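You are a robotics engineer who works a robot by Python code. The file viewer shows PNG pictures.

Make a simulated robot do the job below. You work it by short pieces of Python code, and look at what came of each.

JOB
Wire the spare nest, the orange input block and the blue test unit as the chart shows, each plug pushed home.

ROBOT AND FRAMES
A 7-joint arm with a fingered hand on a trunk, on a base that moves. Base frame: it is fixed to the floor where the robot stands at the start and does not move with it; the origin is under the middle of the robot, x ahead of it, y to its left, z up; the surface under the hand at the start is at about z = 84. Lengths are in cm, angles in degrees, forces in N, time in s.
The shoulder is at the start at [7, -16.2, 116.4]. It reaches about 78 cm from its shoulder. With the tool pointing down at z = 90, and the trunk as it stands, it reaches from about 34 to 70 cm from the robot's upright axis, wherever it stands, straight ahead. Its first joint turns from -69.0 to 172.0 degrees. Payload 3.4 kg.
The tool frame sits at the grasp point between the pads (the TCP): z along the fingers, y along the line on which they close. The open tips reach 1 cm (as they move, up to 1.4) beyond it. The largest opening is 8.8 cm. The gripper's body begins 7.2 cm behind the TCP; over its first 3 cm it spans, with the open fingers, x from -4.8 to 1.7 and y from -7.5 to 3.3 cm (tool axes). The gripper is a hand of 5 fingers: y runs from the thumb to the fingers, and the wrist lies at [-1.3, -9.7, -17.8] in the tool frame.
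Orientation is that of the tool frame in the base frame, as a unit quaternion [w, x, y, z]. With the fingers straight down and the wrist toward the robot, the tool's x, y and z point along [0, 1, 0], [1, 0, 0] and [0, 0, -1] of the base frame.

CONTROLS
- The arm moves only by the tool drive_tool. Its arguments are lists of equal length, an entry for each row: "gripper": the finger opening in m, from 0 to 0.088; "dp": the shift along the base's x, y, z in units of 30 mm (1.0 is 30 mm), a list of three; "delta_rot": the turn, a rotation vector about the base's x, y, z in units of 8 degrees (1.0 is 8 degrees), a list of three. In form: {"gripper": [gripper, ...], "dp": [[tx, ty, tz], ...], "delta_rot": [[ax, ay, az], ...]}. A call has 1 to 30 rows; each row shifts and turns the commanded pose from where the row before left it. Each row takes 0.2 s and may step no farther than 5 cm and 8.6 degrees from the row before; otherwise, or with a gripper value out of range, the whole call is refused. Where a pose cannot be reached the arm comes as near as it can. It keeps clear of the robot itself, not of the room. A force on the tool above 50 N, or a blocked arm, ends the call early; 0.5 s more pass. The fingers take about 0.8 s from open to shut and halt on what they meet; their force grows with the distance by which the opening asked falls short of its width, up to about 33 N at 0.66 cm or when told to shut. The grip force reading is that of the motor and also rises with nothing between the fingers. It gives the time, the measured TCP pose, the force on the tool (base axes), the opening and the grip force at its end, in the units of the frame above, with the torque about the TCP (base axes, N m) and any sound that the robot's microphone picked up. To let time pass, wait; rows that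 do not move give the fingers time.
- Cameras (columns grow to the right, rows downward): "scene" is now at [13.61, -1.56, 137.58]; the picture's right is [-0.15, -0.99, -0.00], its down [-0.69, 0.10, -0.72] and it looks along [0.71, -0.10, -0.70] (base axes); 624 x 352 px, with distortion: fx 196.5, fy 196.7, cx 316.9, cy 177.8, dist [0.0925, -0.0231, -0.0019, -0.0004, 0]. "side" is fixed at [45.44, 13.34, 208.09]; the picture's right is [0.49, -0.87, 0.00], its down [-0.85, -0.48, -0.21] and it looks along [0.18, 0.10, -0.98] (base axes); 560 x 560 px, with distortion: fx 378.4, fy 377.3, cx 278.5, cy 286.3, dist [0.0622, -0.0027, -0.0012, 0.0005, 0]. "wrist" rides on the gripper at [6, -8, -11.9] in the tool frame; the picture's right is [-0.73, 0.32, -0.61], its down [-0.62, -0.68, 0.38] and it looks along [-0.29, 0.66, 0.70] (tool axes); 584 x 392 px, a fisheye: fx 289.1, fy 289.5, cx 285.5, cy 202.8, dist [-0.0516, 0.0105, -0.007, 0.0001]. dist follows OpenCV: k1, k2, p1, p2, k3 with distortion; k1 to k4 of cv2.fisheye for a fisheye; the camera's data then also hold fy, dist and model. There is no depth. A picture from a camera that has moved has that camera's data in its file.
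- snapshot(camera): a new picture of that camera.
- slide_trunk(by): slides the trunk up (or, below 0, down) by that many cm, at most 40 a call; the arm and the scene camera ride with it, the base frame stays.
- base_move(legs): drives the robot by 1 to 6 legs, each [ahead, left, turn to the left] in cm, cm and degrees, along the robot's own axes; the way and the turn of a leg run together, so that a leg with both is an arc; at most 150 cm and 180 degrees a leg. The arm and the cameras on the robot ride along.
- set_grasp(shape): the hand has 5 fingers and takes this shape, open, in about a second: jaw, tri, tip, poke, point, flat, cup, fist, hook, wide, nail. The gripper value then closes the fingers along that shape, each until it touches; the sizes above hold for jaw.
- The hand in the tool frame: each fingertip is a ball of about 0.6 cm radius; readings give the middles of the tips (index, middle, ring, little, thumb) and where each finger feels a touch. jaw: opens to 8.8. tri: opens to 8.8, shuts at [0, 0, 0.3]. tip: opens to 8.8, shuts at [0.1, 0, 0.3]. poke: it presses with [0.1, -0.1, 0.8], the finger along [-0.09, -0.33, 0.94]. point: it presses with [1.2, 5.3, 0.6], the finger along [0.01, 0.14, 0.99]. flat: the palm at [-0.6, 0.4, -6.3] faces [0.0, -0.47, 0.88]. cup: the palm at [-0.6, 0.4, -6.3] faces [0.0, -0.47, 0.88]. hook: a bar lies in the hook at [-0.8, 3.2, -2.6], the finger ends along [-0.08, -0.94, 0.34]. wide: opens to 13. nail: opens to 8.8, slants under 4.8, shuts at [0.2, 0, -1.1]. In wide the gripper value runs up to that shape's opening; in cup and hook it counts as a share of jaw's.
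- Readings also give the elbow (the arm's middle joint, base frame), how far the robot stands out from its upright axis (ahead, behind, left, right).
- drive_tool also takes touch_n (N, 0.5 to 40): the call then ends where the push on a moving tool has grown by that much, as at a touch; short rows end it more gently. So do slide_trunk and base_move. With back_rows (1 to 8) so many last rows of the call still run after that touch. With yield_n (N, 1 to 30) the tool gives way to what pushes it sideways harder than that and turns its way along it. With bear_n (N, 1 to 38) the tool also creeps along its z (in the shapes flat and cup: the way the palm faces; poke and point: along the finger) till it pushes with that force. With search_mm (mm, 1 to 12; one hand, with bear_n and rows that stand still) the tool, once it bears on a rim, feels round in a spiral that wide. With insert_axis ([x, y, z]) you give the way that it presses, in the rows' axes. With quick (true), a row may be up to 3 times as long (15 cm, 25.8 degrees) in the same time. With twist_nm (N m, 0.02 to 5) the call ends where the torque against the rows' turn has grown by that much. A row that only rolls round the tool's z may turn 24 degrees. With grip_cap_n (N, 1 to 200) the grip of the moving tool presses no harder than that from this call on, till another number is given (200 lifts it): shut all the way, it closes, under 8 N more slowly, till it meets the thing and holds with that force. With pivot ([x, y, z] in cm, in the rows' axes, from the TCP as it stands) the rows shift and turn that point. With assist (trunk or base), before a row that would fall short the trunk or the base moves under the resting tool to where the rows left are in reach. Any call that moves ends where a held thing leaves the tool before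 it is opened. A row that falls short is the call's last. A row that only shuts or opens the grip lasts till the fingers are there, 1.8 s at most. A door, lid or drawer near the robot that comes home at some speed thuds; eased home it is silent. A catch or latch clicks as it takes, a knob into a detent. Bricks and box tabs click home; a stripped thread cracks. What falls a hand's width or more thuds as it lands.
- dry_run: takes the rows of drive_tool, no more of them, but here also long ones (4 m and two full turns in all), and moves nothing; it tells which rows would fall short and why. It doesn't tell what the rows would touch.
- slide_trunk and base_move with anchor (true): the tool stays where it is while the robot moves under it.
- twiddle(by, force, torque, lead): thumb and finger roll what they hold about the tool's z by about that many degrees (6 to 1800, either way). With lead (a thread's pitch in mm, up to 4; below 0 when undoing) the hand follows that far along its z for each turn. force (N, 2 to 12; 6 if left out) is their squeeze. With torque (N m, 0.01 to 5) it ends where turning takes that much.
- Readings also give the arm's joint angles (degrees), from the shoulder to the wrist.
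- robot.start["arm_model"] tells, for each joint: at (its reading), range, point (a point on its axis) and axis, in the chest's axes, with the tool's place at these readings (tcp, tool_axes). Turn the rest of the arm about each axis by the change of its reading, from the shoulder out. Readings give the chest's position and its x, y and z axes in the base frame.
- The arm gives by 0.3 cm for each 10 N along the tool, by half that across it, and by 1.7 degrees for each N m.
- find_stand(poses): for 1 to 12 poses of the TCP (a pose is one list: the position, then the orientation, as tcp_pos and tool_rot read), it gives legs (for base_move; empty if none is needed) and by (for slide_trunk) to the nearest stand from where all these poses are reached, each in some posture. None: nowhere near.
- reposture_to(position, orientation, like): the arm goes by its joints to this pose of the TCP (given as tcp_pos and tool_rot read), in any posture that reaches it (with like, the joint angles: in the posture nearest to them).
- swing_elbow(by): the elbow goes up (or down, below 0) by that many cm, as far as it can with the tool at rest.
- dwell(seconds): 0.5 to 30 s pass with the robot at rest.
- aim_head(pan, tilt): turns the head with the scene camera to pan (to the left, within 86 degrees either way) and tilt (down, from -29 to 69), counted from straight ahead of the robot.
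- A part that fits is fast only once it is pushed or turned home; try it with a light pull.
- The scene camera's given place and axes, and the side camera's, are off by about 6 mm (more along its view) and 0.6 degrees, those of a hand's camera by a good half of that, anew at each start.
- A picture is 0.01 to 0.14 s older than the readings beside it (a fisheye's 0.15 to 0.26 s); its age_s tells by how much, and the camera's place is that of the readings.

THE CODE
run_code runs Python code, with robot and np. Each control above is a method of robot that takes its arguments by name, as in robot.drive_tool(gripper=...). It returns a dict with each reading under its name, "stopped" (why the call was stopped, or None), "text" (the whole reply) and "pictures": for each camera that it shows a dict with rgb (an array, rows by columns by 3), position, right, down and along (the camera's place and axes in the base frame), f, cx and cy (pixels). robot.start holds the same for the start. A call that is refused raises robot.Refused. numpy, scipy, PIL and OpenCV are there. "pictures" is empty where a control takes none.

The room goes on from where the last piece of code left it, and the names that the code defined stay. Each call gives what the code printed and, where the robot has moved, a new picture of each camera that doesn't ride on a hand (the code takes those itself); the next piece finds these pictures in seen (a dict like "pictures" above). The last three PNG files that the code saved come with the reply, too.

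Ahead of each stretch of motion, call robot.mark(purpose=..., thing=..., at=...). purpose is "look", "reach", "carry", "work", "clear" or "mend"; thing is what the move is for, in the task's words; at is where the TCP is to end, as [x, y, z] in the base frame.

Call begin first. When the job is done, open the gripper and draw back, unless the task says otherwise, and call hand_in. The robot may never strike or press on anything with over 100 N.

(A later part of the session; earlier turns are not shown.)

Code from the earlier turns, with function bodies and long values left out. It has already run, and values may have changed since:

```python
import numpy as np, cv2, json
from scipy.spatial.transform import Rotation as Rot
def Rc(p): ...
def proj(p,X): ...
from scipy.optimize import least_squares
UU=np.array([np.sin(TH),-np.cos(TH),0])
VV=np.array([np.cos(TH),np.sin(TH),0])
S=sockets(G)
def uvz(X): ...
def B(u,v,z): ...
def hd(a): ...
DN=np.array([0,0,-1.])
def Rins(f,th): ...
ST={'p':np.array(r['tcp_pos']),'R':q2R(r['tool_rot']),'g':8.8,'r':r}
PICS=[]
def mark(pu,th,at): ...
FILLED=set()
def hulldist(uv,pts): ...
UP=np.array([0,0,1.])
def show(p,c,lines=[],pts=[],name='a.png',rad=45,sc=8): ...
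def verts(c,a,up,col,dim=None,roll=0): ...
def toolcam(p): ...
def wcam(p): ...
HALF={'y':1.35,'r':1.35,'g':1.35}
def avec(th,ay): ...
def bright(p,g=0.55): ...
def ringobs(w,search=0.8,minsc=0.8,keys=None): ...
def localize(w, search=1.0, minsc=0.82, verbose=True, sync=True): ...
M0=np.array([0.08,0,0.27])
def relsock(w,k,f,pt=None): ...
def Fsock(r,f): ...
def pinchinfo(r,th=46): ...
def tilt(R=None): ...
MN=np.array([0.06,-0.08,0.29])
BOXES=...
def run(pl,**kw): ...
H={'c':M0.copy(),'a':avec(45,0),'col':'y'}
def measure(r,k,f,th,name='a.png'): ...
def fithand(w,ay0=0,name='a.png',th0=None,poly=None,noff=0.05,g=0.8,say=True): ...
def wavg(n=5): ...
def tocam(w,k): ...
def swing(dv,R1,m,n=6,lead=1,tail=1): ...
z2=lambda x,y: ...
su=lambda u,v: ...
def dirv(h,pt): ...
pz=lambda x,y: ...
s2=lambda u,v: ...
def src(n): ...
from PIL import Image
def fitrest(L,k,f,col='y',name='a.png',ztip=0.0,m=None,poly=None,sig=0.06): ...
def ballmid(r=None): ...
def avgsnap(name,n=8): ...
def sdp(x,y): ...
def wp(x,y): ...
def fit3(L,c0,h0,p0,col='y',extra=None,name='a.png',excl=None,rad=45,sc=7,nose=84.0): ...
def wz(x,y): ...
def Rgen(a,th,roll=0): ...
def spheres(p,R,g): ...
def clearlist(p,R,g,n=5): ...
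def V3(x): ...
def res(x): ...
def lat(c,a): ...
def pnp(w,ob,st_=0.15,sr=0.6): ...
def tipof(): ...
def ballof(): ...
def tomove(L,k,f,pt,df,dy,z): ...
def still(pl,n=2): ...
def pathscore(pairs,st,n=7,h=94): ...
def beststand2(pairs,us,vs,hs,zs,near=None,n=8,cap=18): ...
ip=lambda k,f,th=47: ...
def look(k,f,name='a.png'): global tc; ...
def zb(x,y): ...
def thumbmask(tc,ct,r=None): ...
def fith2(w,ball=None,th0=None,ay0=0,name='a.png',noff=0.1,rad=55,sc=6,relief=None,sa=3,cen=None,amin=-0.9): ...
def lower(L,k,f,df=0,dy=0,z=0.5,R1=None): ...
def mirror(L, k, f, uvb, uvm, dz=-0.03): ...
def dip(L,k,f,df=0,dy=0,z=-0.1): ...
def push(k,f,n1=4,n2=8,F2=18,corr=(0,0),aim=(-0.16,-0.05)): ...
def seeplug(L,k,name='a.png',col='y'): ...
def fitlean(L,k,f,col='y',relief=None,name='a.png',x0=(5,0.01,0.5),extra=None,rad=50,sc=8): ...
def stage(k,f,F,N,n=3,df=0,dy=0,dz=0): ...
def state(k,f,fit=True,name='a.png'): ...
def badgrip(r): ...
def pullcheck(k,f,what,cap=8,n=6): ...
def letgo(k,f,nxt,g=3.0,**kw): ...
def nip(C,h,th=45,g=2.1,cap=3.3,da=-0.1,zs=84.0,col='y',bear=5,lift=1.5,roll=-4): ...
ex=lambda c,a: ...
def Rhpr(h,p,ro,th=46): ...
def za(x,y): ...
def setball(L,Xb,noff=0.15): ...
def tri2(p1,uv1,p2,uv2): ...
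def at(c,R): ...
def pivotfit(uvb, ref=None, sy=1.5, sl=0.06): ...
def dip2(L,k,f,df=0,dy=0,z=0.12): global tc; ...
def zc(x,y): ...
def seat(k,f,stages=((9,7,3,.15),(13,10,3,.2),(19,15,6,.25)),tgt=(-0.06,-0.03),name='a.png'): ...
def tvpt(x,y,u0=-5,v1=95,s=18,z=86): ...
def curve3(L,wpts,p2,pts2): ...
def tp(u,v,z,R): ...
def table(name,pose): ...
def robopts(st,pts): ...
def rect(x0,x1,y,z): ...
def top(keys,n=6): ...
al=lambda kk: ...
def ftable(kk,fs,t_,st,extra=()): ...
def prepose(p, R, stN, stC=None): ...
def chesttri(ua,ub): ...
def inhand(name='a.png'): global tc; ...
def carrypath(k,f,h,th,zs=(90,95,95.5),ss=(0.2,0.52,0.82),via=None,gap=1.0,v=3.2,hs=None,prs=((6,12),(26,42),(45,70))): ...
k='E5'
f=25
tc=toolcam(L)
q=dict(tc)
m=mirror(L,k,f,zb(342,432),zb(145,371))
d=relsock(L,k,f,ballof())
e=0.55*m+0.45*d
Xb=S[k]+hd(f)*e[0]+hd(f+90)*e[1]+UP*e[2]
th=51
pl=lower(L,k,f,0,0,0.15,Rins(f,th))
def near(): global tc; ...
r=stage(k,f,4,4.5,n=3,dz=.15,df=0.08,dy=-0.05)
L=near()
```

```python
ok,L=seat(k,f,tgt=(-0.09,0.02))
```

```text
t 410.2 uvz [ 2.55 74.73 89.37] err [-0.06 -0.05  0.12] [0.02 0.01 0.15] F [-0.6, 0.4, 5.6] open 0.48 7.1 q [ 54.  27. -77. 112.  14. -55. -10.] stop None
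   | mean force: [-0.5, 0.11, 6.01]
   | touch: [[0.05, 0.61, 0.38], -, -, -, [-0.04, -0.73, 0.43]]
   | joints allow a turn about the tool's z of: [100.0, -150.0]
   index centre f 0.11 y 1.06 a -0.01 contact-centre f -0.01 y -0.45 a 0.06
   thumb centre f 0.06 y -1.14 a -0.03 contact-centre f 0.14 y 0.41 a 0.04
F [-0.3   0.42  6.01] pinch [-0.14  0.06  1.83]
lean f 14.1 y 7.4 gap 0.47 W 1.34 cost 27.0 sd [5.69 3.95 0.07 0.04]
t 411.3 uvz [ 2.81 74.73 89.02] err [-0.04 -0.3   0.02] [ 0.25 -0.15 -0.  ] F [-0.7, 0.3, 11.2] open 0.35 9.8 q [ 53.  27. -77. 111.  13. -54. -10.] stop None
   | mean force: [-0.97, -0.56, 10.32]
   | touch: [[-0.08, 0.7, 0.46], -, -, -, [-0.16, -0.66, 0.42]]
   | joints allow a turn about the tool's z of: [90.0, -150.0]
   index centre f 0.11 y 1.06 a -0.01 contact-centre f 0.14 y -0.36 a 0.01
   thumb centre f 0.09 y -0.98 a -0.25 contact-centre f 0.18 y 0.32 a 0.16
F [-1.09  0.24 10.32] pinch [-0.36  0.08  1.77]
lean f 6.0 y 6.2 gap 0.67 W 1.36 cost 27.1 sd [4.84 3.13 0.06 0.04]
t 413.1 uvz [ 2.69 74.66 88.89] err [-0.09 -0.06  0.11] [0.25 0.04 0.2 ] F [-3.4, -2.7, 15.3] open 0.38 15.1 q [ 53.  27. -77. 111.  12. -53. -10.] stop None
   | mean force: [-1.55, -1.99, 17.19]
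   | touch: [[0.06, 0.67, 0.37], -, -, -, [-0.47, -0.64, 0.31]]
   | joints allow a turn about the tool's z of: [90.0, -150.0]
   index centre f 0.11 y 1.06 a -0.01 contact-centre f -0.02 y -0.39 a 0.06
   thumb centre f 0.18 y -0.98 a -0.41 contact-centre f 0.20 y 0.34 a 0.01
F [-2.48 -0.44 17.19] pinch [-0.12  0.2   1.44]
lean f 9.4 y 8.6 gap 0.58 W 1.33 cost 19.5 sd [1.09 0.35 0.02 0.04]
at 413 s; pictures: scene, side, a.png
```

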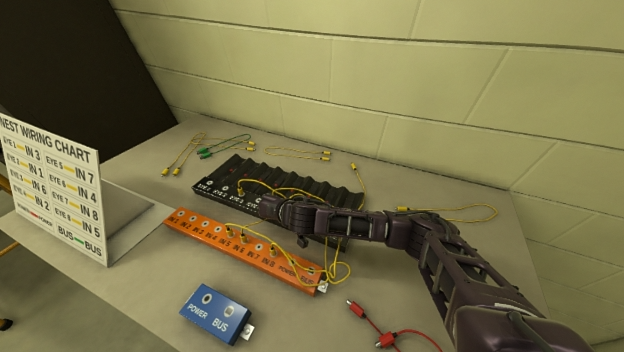

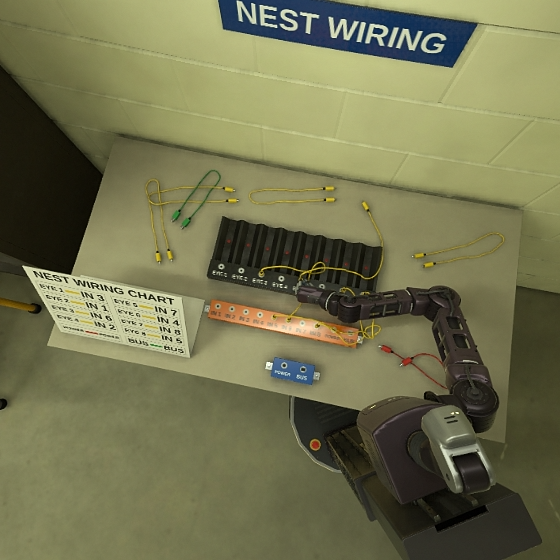

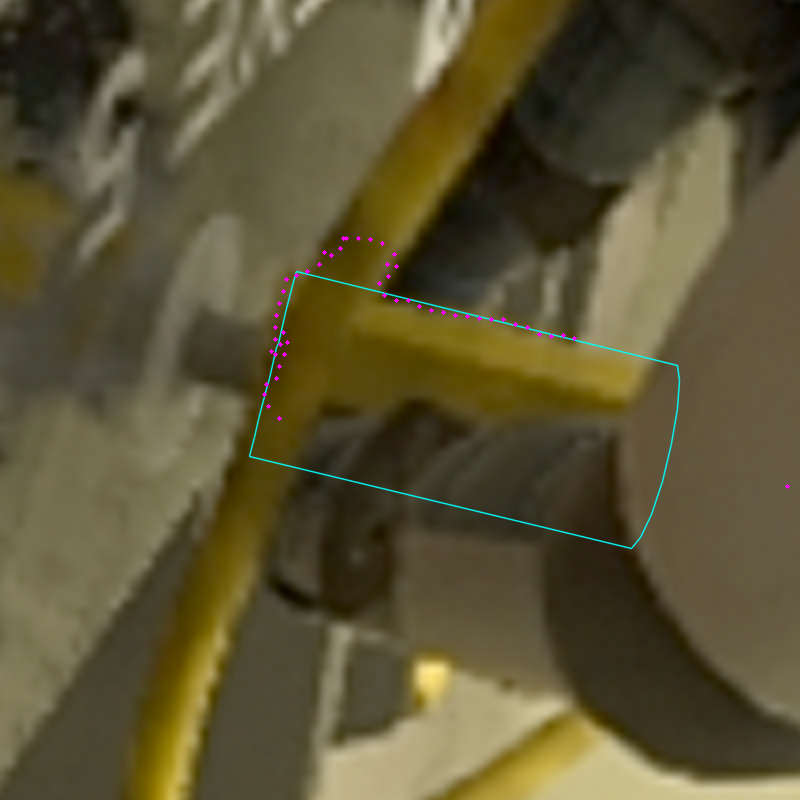

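```python
def ortho(w,c,half,s=20):
    g=np.arange(-half,half+1e-6,1/s);U_,V_=np.meshgrid(g,g);X=c+U_.reshape(-1,1)*UU+V_.reshape(-1,1)*VV
    uv=proj(w,X).reshape(U_.shape+(2,)).astype(np.float32);return cv2.remap(w['rgb'],uv[...,0],uv[...,1],cv2.INTER_CUBIC).astype(np.float32)
def letterobs(w,ref,kk,search=0.8,minsc=0.8):
    out=[]
    for q in kk:
        dv,dus=(-2.7,(-1.6,0,1.6)) if q[0]=='E' else (-2.3,(-1,0.9))
        for du in dus:
            c=S[q]+UU*du+VV*dv;uv=proj(w,c)[0];ur=proj(ref,c)[0]
            if not all(12<a[0]<572 and 12<a[1]<380 for a in (uv,ur)): continue
            T=ortho(ref,c,1.0)[...,2 if q[0]=='E' else 0];I=ortho(w,c,1.0+search)[...,2 if q[0]=='E' else 0]
            if T.std()<6: continue
            m=cv2.matchTemplate(I,T,cv2.TM_CCOEFF_NORMED);j,i=np.unravel_index(m.argmax(),m.shape)
            if m.max()>minsc and 0<i<m.shape[1]-1 and 0<j<m.shape[0]-1:
                di=0.5*(m[j,i-1]-m[j,i+1])/(m[j,i-1]-2*m[j,i]+m[j,i+1]);dj=0.5*(m[j-1,i]-m[j+1,i])/(m[j-1,i]-2*m[j,i]+m[j+1,i])
                out.append((c,proj(w,c+UU*((i+di)/20-search)+VV*((j+dj)/20-search))[0],round(float(m.max()),2)))
    return out
REF=[None]
def localize(w,search=1.0,minsc=0.82,verbose=True,sync=True):
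    q=w
    for it in range(2):
        ob=ringobs(q,search,minsc);lo=[]
        if REF[0] is not None and len(ob)<4 and np.linalg.norm(REF[0]['t']-w['t'])<4: lo=letterobs(q,REF[0],[a for a in S if a[0] in 'EI' and np.linalg.norm(S[a]-w['t'])<11])
        if not ob and not lo: print('no rings');return w
        X=np.array([S[a] for a,_,_ in ob]+[c for c,_,_ in lo]);U=np.array([u for _,u,_ in ob+lo])
        def mk(x):
            dR=Rot.from_rotvec(x[3:]).as_matrix();q=dict(w);q['t']=w['t']+x[:3];q['Rt']=dR@w['Rt']
            q['position']=q['t']+dR@(w['position']-w['t']);q['right'],q['down'],q['along']=Rc(w)@dR.T;return q
        s=least_squares(lambda x:np.r_[((proj(mk(x),X)-U)/0.3).ravel(),x[:3]/0.12,x[3:]/np.radians(0.15)],np.zeros(6),loss='soft_l1',x_scale=[1,1,1,.05,.05,.05]);q=mk(s.x)
    if verbose: print('rings',[a for a,_,_ in ob],'letters',len(lo),'shift uvz',uvz(s.x[:3]),'rot',np.degrees(s.x[3:]),'rms px %.2f'%(0.3*np.sqrt(np.mean(s.fun[:-6]**2))))
    if len(ob)>=4: REF[0]=q
    if sync: ST['p'],ST['R']=q['t'].copy(),q['Rt'].copy()
    return q
ii=[i for i,p in enumerate(PICS) if p['name']=='wrist' and np.linalg.norm(uvz(p['tcp'])-[2.62,74.89,90.57])<0.1];print(ii)
w=wcam(PICS[ii[-1]]);w['rgb']=np.mean([PICS[i]['rgb'] for i in ii[-8:]],0).round().astype(np.uint8);localize(w,sync=False)
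L=localize(wavg(8));print(relsock(L,k,f,ballmid()))
V=proj(L,verts(S[k]+[0,0,1.35+0.6],DN,VV,'y'))
q=dict(L);q['rgb']=np.clip((L['rgb'].astype(float)-5)*2.6,0,255).astype(np.uint8)
show(q,S[k]+[0,0,1.0],[hulldist(V,np.zeros((1,2)))[1],proj(L,[S[k]+0.9*hd(a) for a in range(0,361,15)])],[proj(L,S[k]+np.outer([0,0.25,0.6,-0.6],UP))],'a.png',rad=40,sc=12);
```

```text
[675, 676, 677, 678, 679, 680, 681, 682, 683, 684, 685]
rings ['E2', 'E4', 'E6', 'I2', 'I3'] letters 0 shift uvz [-0.11 -0.02 -0.22] rot [ 0.   -0.03  0.02] rms px 0.11
rings ['E4', 'E6'] letters 7 shift uvz [-0.18  0.04 -0.21] rot [ 0.05 -0.   -0.13] rms px 0.19
[-0.18  0.2   1.45]
at 413 s; pictures: a.png
```

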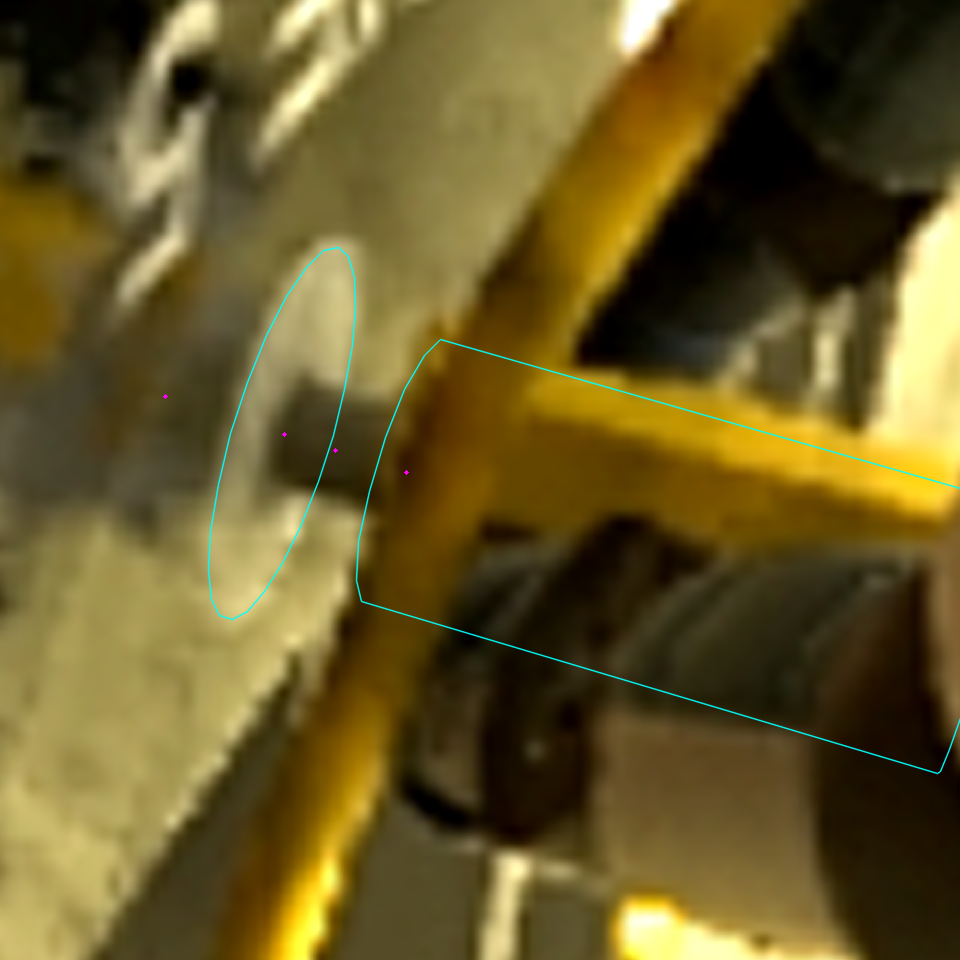

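```python
r=stage(k,f,15,15,n=4,df=0.05,dy=-0.24,dz=0)
def view():
    L=localize(wavg(4));print('F',Fsock(ST['r'],f),'pinch',relsock(L,k,f,ballmid()))
    q=bright(L,0.55);V=proj(L,verts(S[k]+[0,0,1.35],DN,VV,H['col']))
    show(q,S[k]+[0,0,1.0],[hulldist(V,np.zeros((1,2)))[1],proj(L,[S[k]+0.9*hd(a) for a in range(0,361,15)])],[proj(L,S[k]+np.outer([0,0.25,0.5,0.75],UP))],'a.png',rad=40,sc=11);return L
L=view()
```

```text
t 414.3 uvz [ 2.81 74.63 88.76] err [-0.18 -0.16  0.13] [0.01 0.16 0.17] F [-4.9, -0.6, 15.0] open 0.39 15.2 q [ 53.  27. -77. 111.  12. -53. -10.] stop None
   | mean force: [-5.34, -0.26, 14.56]
   | touch: [[0.03, 0.78, 0.33], -, -, -, [-0.29, -0.6, 0.31]]
   | joints allow a turn about the tool's z of: [90.0, -150.0]
   index centre f 0.11 y 1.06 a -0.01 contact-centre f -0.03 y -0.28 a 0.01
   thumb centre f 0.23 y -0.98 a -0.43 contact-centre f 0.03 y 0.38 a 0.17
rings ['E4', 'E6'] letters 7 shift uvz [-0.16  0.01 -0.19] rot [ 0.04  0.   -0.01] rms px 0.11
F [-4.13  3.39 14.56] pinch [-0.15  0.11  1.39]
at 414 s; pictures: scene, side, a.png
```

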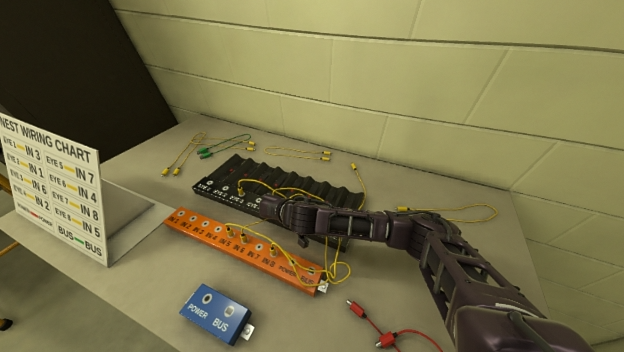

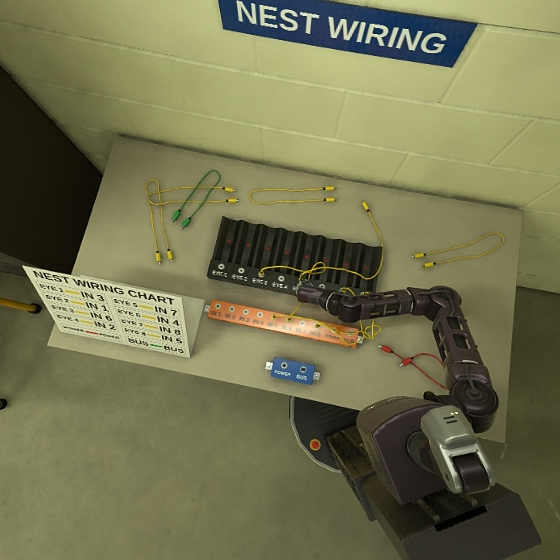

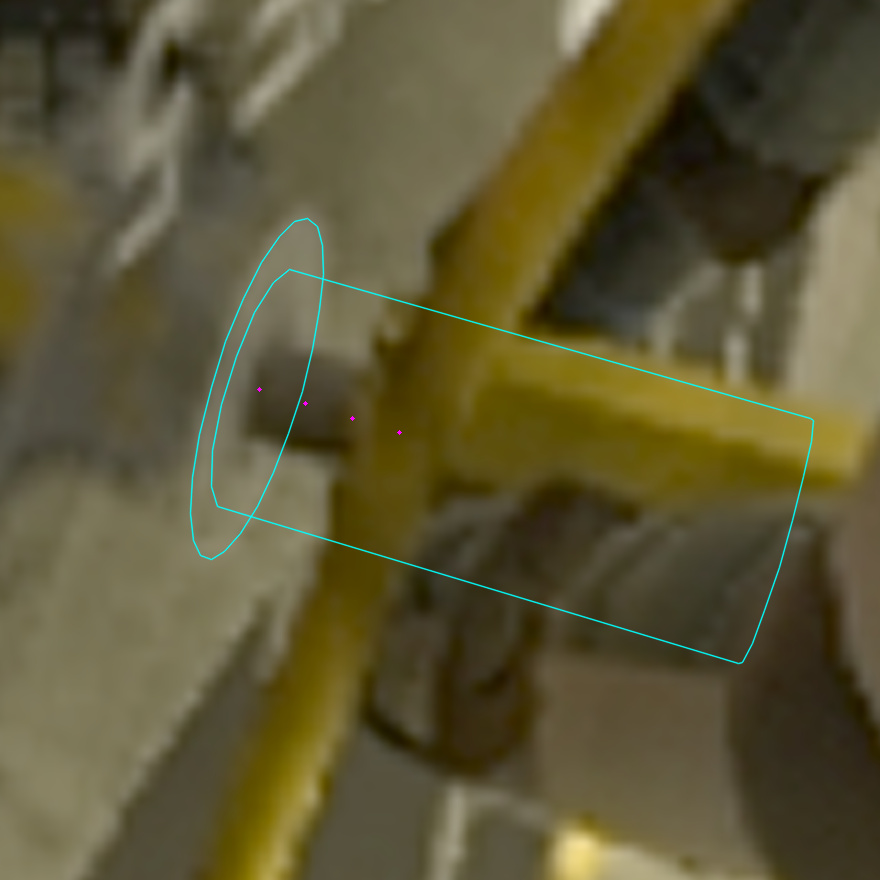

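```python
r=ST['r'];F=np.array(r['wrist_force']);T=np.array(r['torque']);print(F,T)
loc=lambda v:np.array([v@hd(f),v@hd(f+90),v[2]])
print('F',loc(F),'T',loc(T),'line of action offset from TCP (cm)',loc(np.cross(F,T)/(F@F)*100),'socket from TCP',loc(S[k]-L['t']))
print(clearlist(L['t'],L['Rt'],1.3,8),[uvz(S[q]) for q in FILLED],len(BOXES))
sc_=avgsnap('scene',8);show(bright(sc_,0.7),B(10,70,90),name='b.png',rad=60,sc=8)
Image.fromarray(cv2.resize(bright(L,0.6)['rgb'],None,fx=2,fy=2,interpolation=cv2.INTER_CUBIC)).save('c.png')
```

```text
[-4.9 -0.6 15. ] [ 0.08  0.04 -0.01]
F [-4.04  2.84 15.  ] T [ 0.09 -0.02 -0.01] line of action offset from TCP (cm) [ 0.13  0.5  -0.06] socket from TCP [ 0.49 -0.07 -1.4 ]
[(0.48, 'itip', 2), (0.53, 'ttip', 2), (1.28, 'idip', 2), (1.41, 'tip', 2), (1.93, 'ttip', 3), (2.15, 'ipip', 2), (2.52, 'tmcp', 2), (2.59, 'itip', 3)] [array([-11.01,  75.21,  87.16]), array([15.9 , 75.2 , 87.16]), array([ 0.58, 62.13, 86.97]), array([-4.04, 62.14, 86.97]), array([ 9.82, 62.12, 86.97]), array([22.63, 75.19, 87.16])] 8
at 414 s; pictures: b.png, c.png
```

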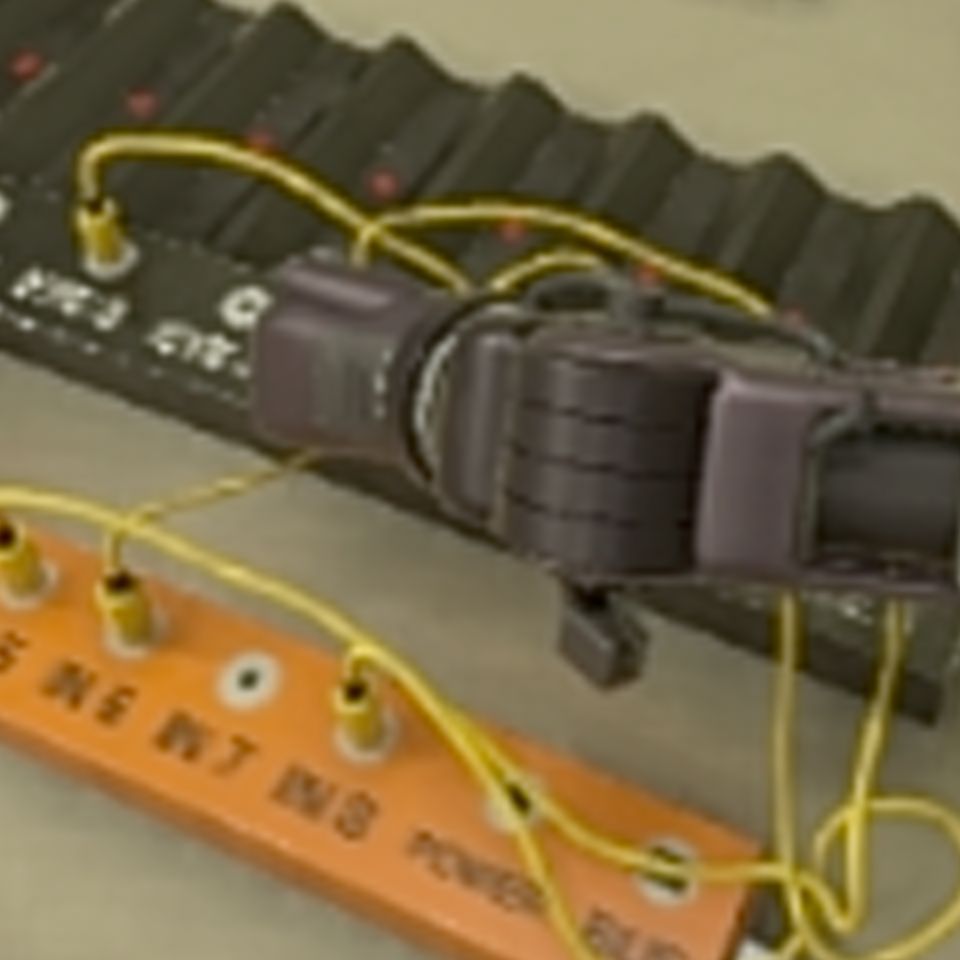

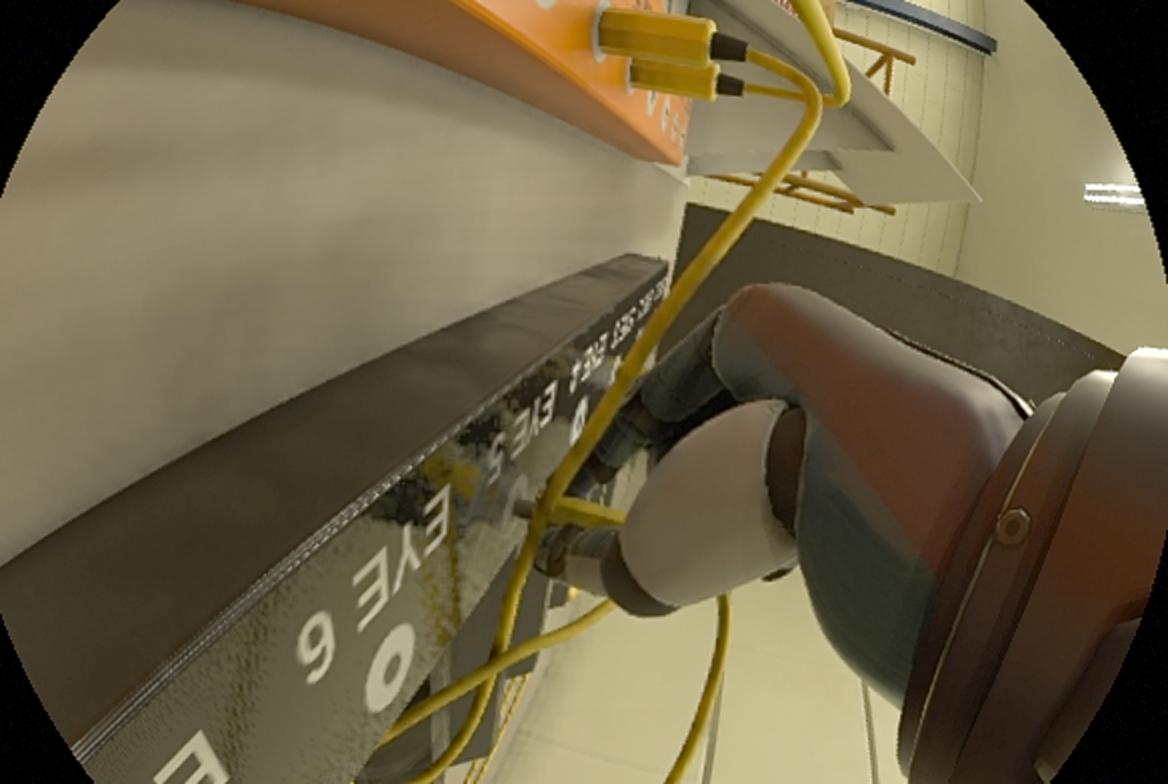

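```python
def unload(k,f,zp=2.1,g=2.0,tg=(-0.1,0.0)):
    r=ST['r'];F=Fsock(r,f);R=ST['R'];p0=ST['p'].copy();rel=hd(f)*F[0]*0.015+hd(f+90)*F[1]*0.015+UP*F[2]*0.03
    d=relsock(L,k,f,MN+[0,0,0.03]);p1=p0+rel*0.75;p2=p0+rel+hd(f)*(tg[0]-d[0])+hd(f+90)*(tg[1]-d[1])+UP*(zp-d[2])
    return run([(p1,R,0),(p1,R,g),(p1+rel*0.25,R,g),(p2,R,g),(p2,R,g),(p2,R,g)],grip_cap_n=4)
mark('mend','yellow plug binding in EYE5',ST['p']+[0,0,0.9]);r=unload(k,f);L=view()
x=fitlean(L,k,f,x0=(1,1,0.6),name='b.png')
```

```text
t 417.1 uvz [ 2.65 75.2  89.31] err [ 0.42 -0.04 -0.63] [-0.88 -0.06 -0.66] F [1.4, -0.1, 0.5] open 2.15 0.1 q [ 54.  27. -77. 111.  14. -55. -10.] stop None
   | mean force: [-0.12, 0.15, 0.03]
   | joints allow a turn about the tool's z of: [90.0, -150.0]
rings ['E6'] letters 7 shift uvz [-0.07  0.03 -0.18] rot [ 0.01 -0.01  0.07] rms px 0.06
F [0.01 0.19 0.03] pinch [ 0.22 -0.16  1.82]
lean f 1.6 y -2.9 gap 0.60 W 1.32 cost 30.3 sd [1.85 1.14 0.02 0.02]
at 417 s; pictures: scene, side, a.png, b.png
```

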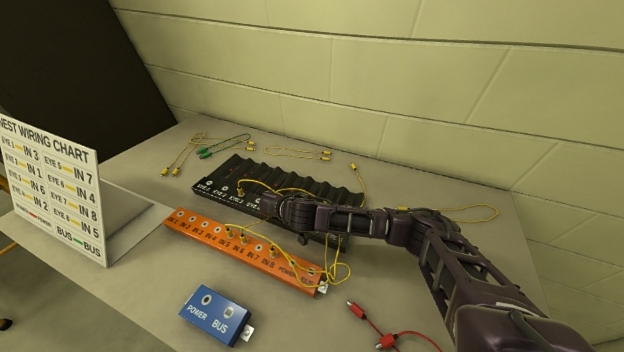

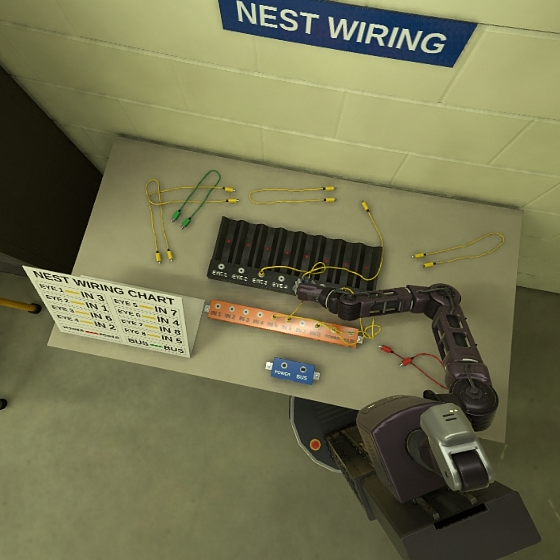

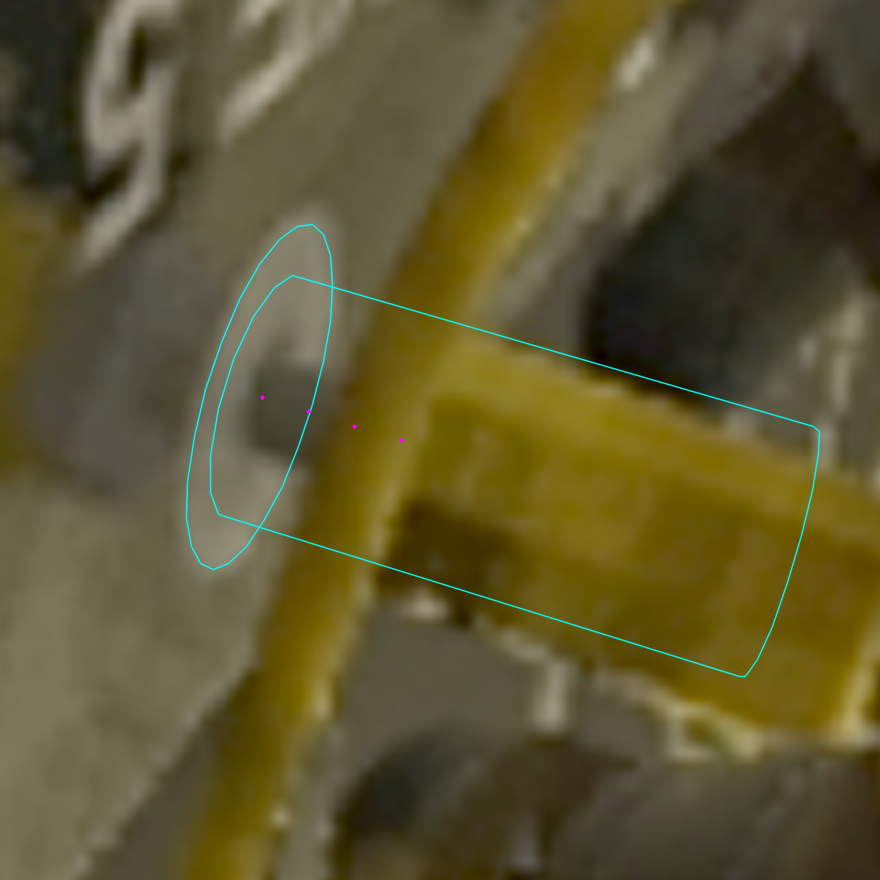

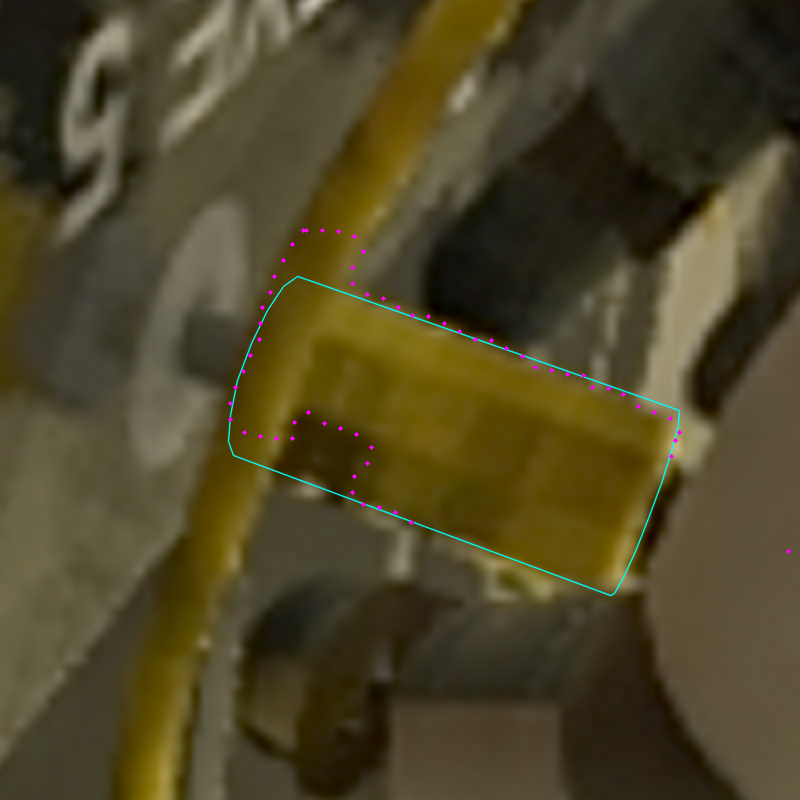

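```python
def regrip(L,k,f,c,a,zp=2.15,cap=4.5,g=None):
    R=ST['R'];X=c+a*((S[k][2]+zp-c[2])/a[2])-S[k];p1=tomove(L,k,f,ballmid()*[1,0,1]+[0.02,-0.08,-0.04],X@hd(f)-0.02,X@hd(f+90),zp);g=g or ST['g']
    r=run([(p1,R,g)]*2+[(p1,R,0)]*3,grip_cap_n=cap);pinchinfo(r,th);return r
mark('work','yellow plug into EYE5',ST['p']-[0,0,0.4]);r=regrip(L,k,f,x[1],x[2]);L=view()
```

```text
t 419.3 uvz [ 2.58 75.2  89.55] err [ 0.11 -0.03  0.15] [-0.01 -0.02  0.04] F [0.7, -0.3, 0.1] open 1.0 4.8 q [ 54.  27. -76. 111.  14. -55. -10.] stop None
   | mean force: [0.02, -0.17, 0.25]
   | touch: [[0.12, 0.61, 0.33], -, -, -, [0.07, -0.8, 0.08]]
   | joints allow a turn about the tool's z of: [100.0, -150.0]
   index centre f 0.04 y 0.98 a 0.06 contact-centre f -0.02 y -0.37 a 0.01
   thumb centre f 0.01 y -1.17 a -0.06 contact-centre f -0.15 y 0.37 a -0.07
rings ['E6'] letters 6 shift uvz [-0.1  -0.02 -0.22] rot [ 0.02  0.   -0.03] rms px 0.04
F [-0.1  -0.14  0.25] pinch [ 0.17 -0.13  1.98]
at 419 s; pictures: scene, side, a.png
```

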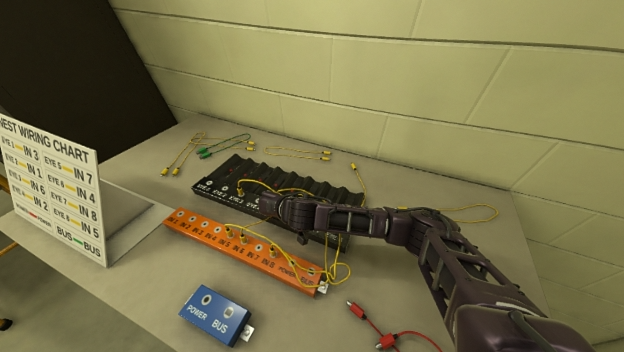

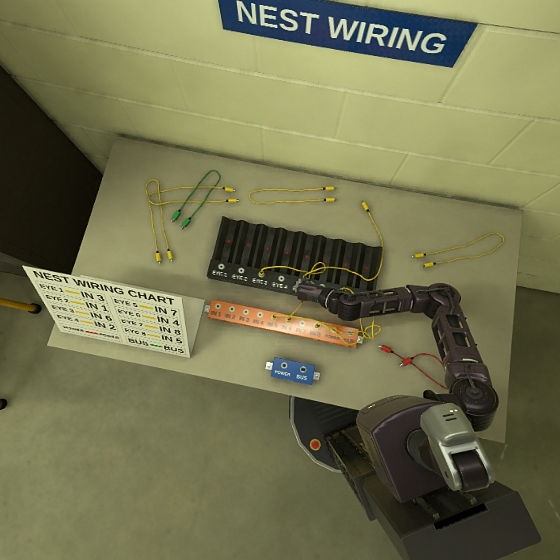

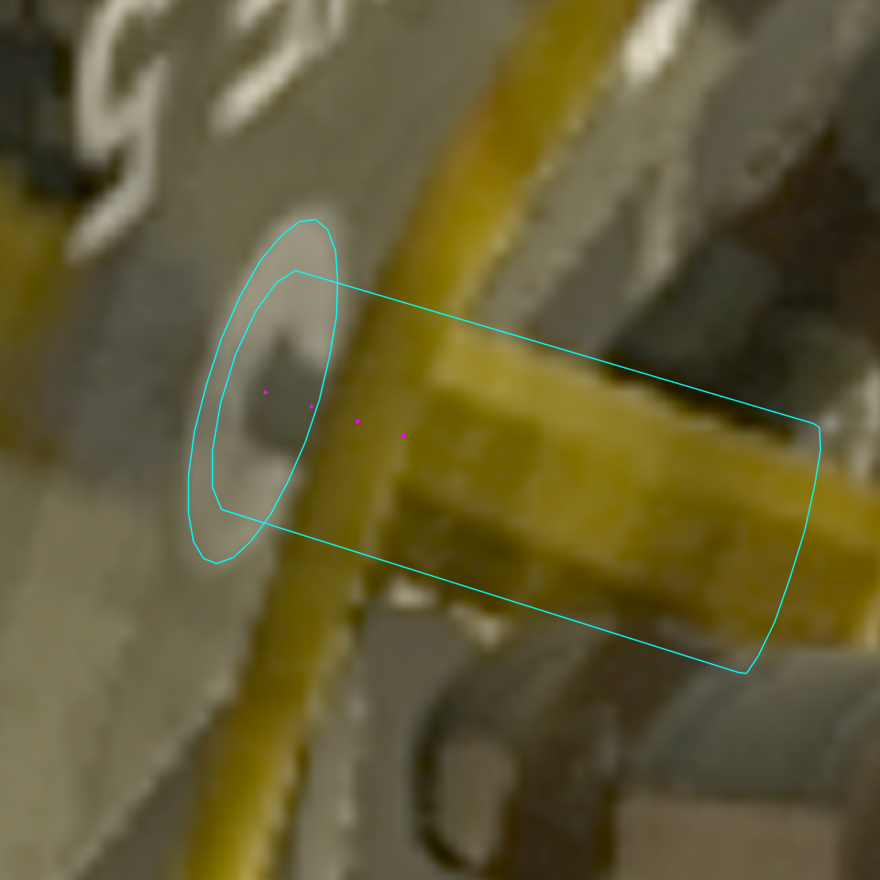

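```python
def seat(k,f,stages=((5,5,3,.2),(9,7,3,.15),(13,10,3,.2),(19,15,6,.25)),tgt=(-0.06,-0.03),gain=0.5):
    L=localize(wavg(2),minsc=0.75,verbose=False);z0=relsock(L,k,f,ballmid())[2]
    for F,N,n,dz in stages:
        d=relsock(L,k,f,ballmid());df,dy=np.clip((np.array(tgt)-d[:2])*gain,-0.1,0.1)
        r=stage(k,f,F,N,n=n,df=df,dy=dy,dz=dz);L=view()
        if 'snap' in r['text'] or 'click' in r['text']: print('SNAP');return True,L
        if badgrip(r) or r['stopped']: print('bad grip or stop');return False,L
        if np.hypot(*Fsock(r,f)[:2])>3.5: print('side force');return False,L
    return False,L
ok,L=seat(k,f,stages=((7,6,3,.25),(13,10,3,.25),(19,15,6,.25)),tgt=(0.1,-0.07))
```

```text
t 420.1 uvz [ 2.68 75.04 89.25] err [-0.05 -0.22  0.11] [0.11 0.1  0.01] F [0.8, 0.6, 4.4] open 1.2 6.5 q [ 54.  27. -76. 111.  13. -55. -10.] stop None
   | mean force: [0.39, 0.42, 5.62]
   | touch: [[0.0, 0.66, 0.24], -, -, -, [-0.08, -0.73, 0.04]]
   | joints allow a turn about the tool's z of: [90.0, -150.0]
   index centre f 0.04 y 0.98 a 0.06 contact-centre f -0.01 y -0.32 a -0.14
   thumb centre f 0.08 y -1.10 a -0.21 contact-centre f -0.16 y 0.37 a -0.06
rings ['E6'] letters 8 shift uvz [-0.11 -0.02 -0.17] rot [-0.01 -0.01 -0.08] rms px 0.07
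F [0.57 0.05 5.62] pinch [ 0.12 -0.08  1.79]
t 421.0 uvz [ 2.55 75.14 88.81] err [ 0.04 -0.03 -0.05] [ 0.24 -0.2   0.01] F [-0.2, 2.2, 8.5] open 0.95 10.0 q [ 53.  27. -77. 110.  13. -54. -10.] stop None
   | mean force: [0.33, 1.57, 7.38]
   | touch: [[0.15, 0.67, 0.31], -, -, -, [-0.12, -0.56, 0.08]]
   | joints allow a turn about the tool's z of: [90.0, -150.0]
   index centre f 0.04 y 0.98 a 0.06 contact-centre f -0.05 y -0.31 a 0.02
   thumb centre f 0.13 y -1.01 a -0.21 contact-centre f -0.16 y 0.45 a -0.06
rings ['E6'] letters 8 shift uvz [-0.13 -0.09 -0.05] rot [-0.03  0.    0.01] rms px 0.08
F [1.3  0.94 7.38] pinch [0.12 0.05 1.47]
t 422.5 uvz [ 2.52 75.39 88.29] err [ 0.3   0.07 -0.25] [ 0.75 -0.17 -0.02] F [5.8, 5.8, 18.2] open 0.79 15.1 q [ 52.  26. -76. 109.  11. -53. -10.] stop None
   | mean force: [4.91, 5.74, 14.26]
   | touch: [[0.19, 0.72, 0.36], -, -, -, [-0.11, -0.57, -0.32]]
   | joints allow a turn about the tool's z of: [90.0, -150.0]
   index centre f -0.01 y 0.84 a 0.01 contact-centre f 0.01 y -0.12 a 0.13
   thumb centre f 0.07 y -0.76 a -0.46 contact-centre f -0.40 y 0.19 a -0.06
rings ['E4', 'E6'] letters 8 shift uvz [-0.14 -0.04 -0.22] rot [-0.14 -0.02 -0.15] rms px 0.13
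F [ 7.49  0.96 14.26] pinch [0.41 0.03 0.84]
side force
at 423 s; pictures: scene, side, a.png
```

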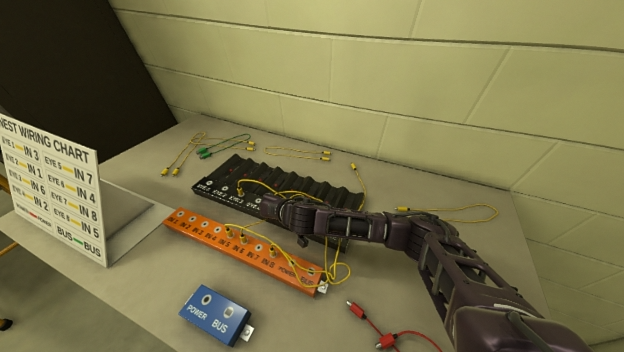

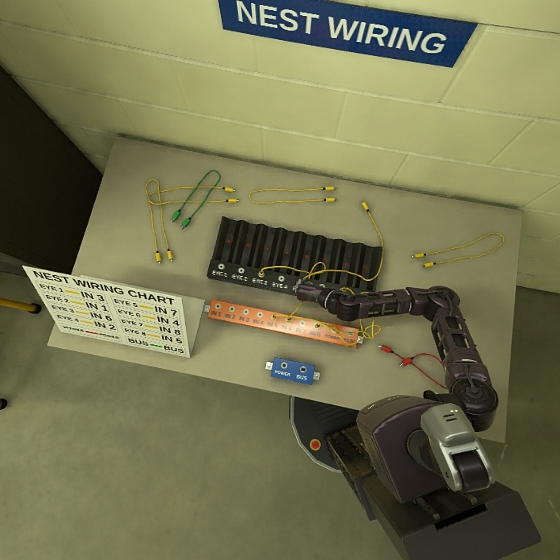

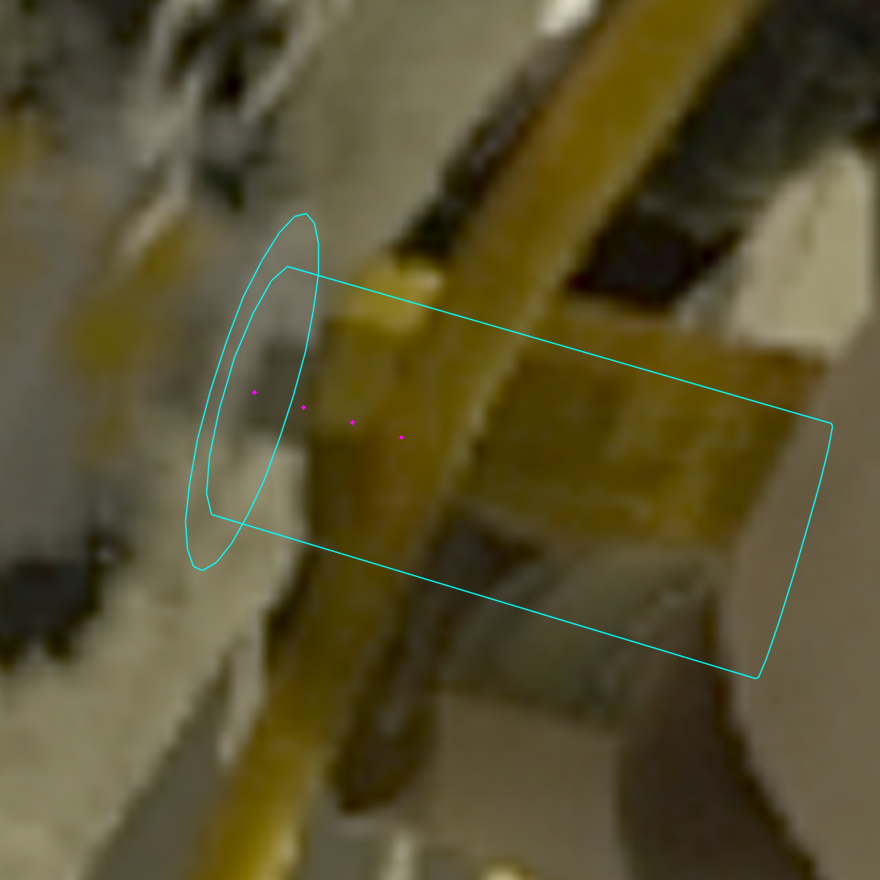

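```python
def unload(k,f,zp=2.1,g=2.0,tg=(-0.05,0.0)):
    r=ST['r'];F=Fsock(r,f);R=ST['R'];p0=ST['p'].copy();rel=hd(f)*F[0]*0.045+hd(f+90)*F[1]*0.035+UP*F[2]*0.04
    d=relsock(L,k,f,MN+[0,0,0.03]);p1=p0+rel*0.75;p2=p0+rel+hd(f)*(tg[0]-d[0])+hd(f+90)*(tg[1]-d[1])+UP*(zp-d[2])
    return run([(p1,R,0),(p1,R,g),(p1+rel*0.25,R,g),((p1+p2)/2,R,g),(p2,R,g),(p2,R,g),(p2,R,g)],grip_cap_n=4)
mark('mend','yellow plug binding in EYE5',ST['p']+[0,0,2.7]);r=unload(k,f,zp=3.6);L=view()
x=fitlean(L,k,f,x0=(1,1,0.4),name='b.png')
```

```text
t 424.6 uvz [ 2.73 74.86 90.8 ] err [-0.22 -0.5  -0.78] [-0.89  0.49  0.13] F [-0.2, -0.2, -0.5] open 2.16 0.0 q [ 55.  27. -76. 113.  16. -58. -10.] stop None
   | mean force: [0.47, -0.58, 0.11]
   | joints allow a turn about the tool's z of: [100.0, -150.0]
rings ['E2', 'E4', 'E6', 'I2', 'I3'] letters 0 shift uvz [-0.13 -0.03 -0.26] rot [-0.    0.02 -0.05] rms px 0.13
F [-0.04 -0.75  0.11] pinch [-0.21 -0.01  3.2 ]
lean f -1.2 y -0.7 gap 0.41 W 1.38 cost 19.8 sd [1.92 1.17 0.02 0.02]
at 425 s; pictures: scene, side, a.png, b.png
```

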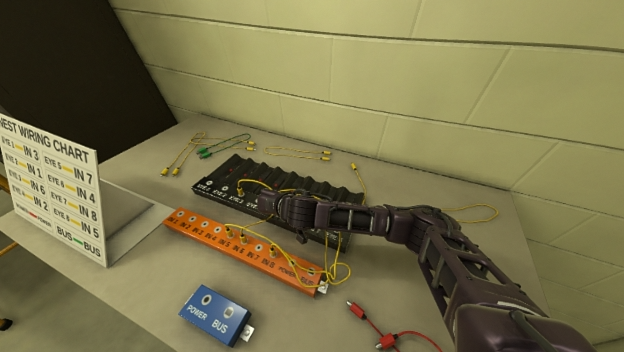

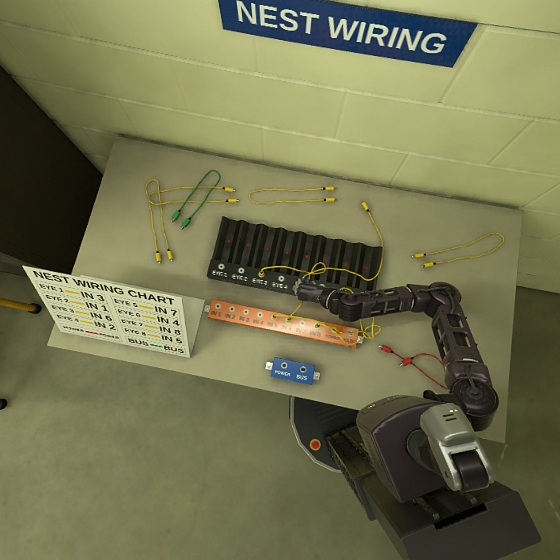

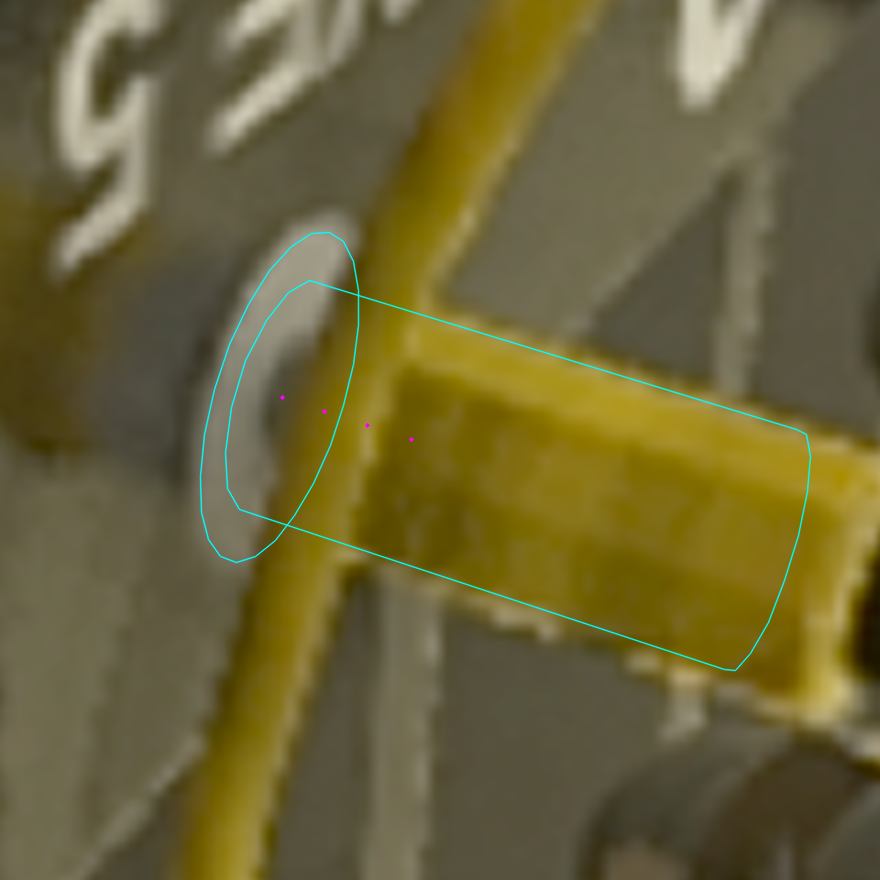

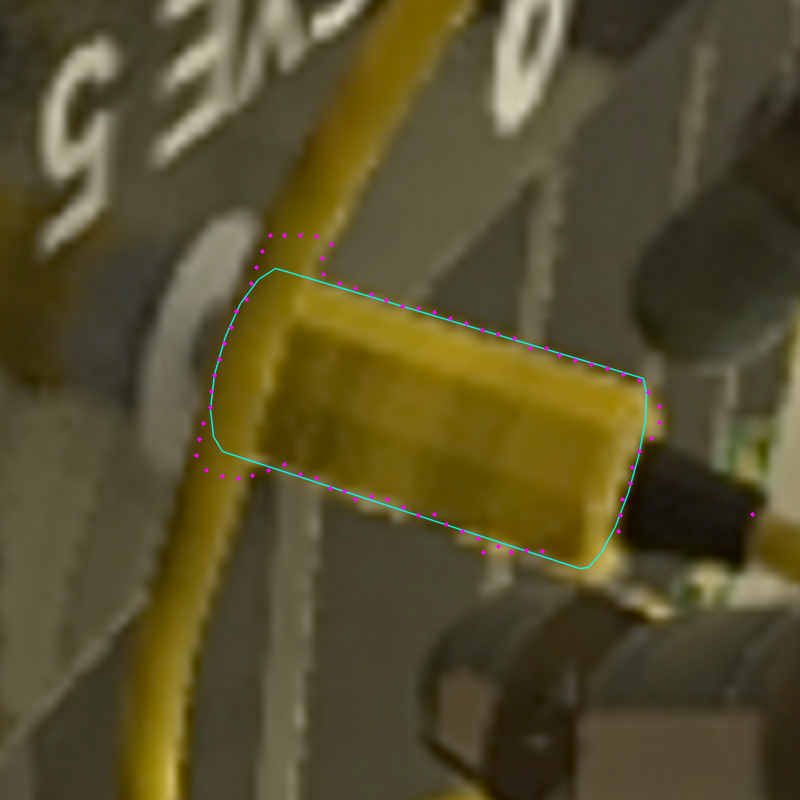

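```python
mark('work','yellow plug into EYE5',S[k]+[0,0,3.4]);r=regrip(L,k,f,S[k]+[0,0,1.76],DN,zp=3.75,cap=5);L=localize(wavg(2));print(relsock(L,k,f,ballmid()))
def view2():
    L=localize(wavg(4));print('F',Fsock(ST['r'],f),'pinch',relsock(L,k,f,ballmid()))
    q=bright(L,0.55);V=proj(L,verts(S[k]+[0,0,HALF[H['col']]],DN,VV,H['col']))
    show(q,S[k]+[0,0,2.0],[hulldist(V,np.zeros((1,2)))[1],proj(L,[S[k]+0.9*hd(a) for a in range(0,361,15)])],[proj(L,S[k]+np.outer([0,0.25,0.5,0.75],UP))],'a.png',rad=55,sc=8);return L
L=view2()
```

```text
t 426.7 uvz [ 2.54 75.05 91.36] err [ 0.05 -0.09  0.25] [0.13 0.02 0.11] F [0.3, -1.1, 0.6] open 0.29 4.7 q [ 56.  27. -75. 113.  16. -58. -11.] stop None
   | mean force: [0.21, -0.34, 0.24]
   | touch: [[0.33, 0.33, 0.4], -, -, -, [0.08, -0.44, 0.23]]
   | joints allow a turn about the tool's z of: [100.0, -150.0]
   index centre f 0.07 y 0.61 a 0.08 contact-centre f -0.13 y -0.28 a 0.19
   thumb centre f -0.13 y -0.89 a -0.09 contact-centre f 0.10 y 0.45 a 0.07
rings ['E2', 'E4', 'E6', 'I2', 'I3'] letters 0 shift uvz [-0.1   0.   -0.22] rot [-0.02 -0.04 -0.01] rms px 0.07
[ 0.03 -0.07  3.75]
rings ['E2', 'E4', 'E6', 'I2', 'I3'] letters 0 shift uvz [-0.1   0.   -0.22] rot [-0.02 -0.04 -0.  ] rms px 0.07
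F [-0.07 -0.39  0.24] pinch [ 0.03 -0.07  3.75]
at 427 s; pictures: scene, side, a.png
```

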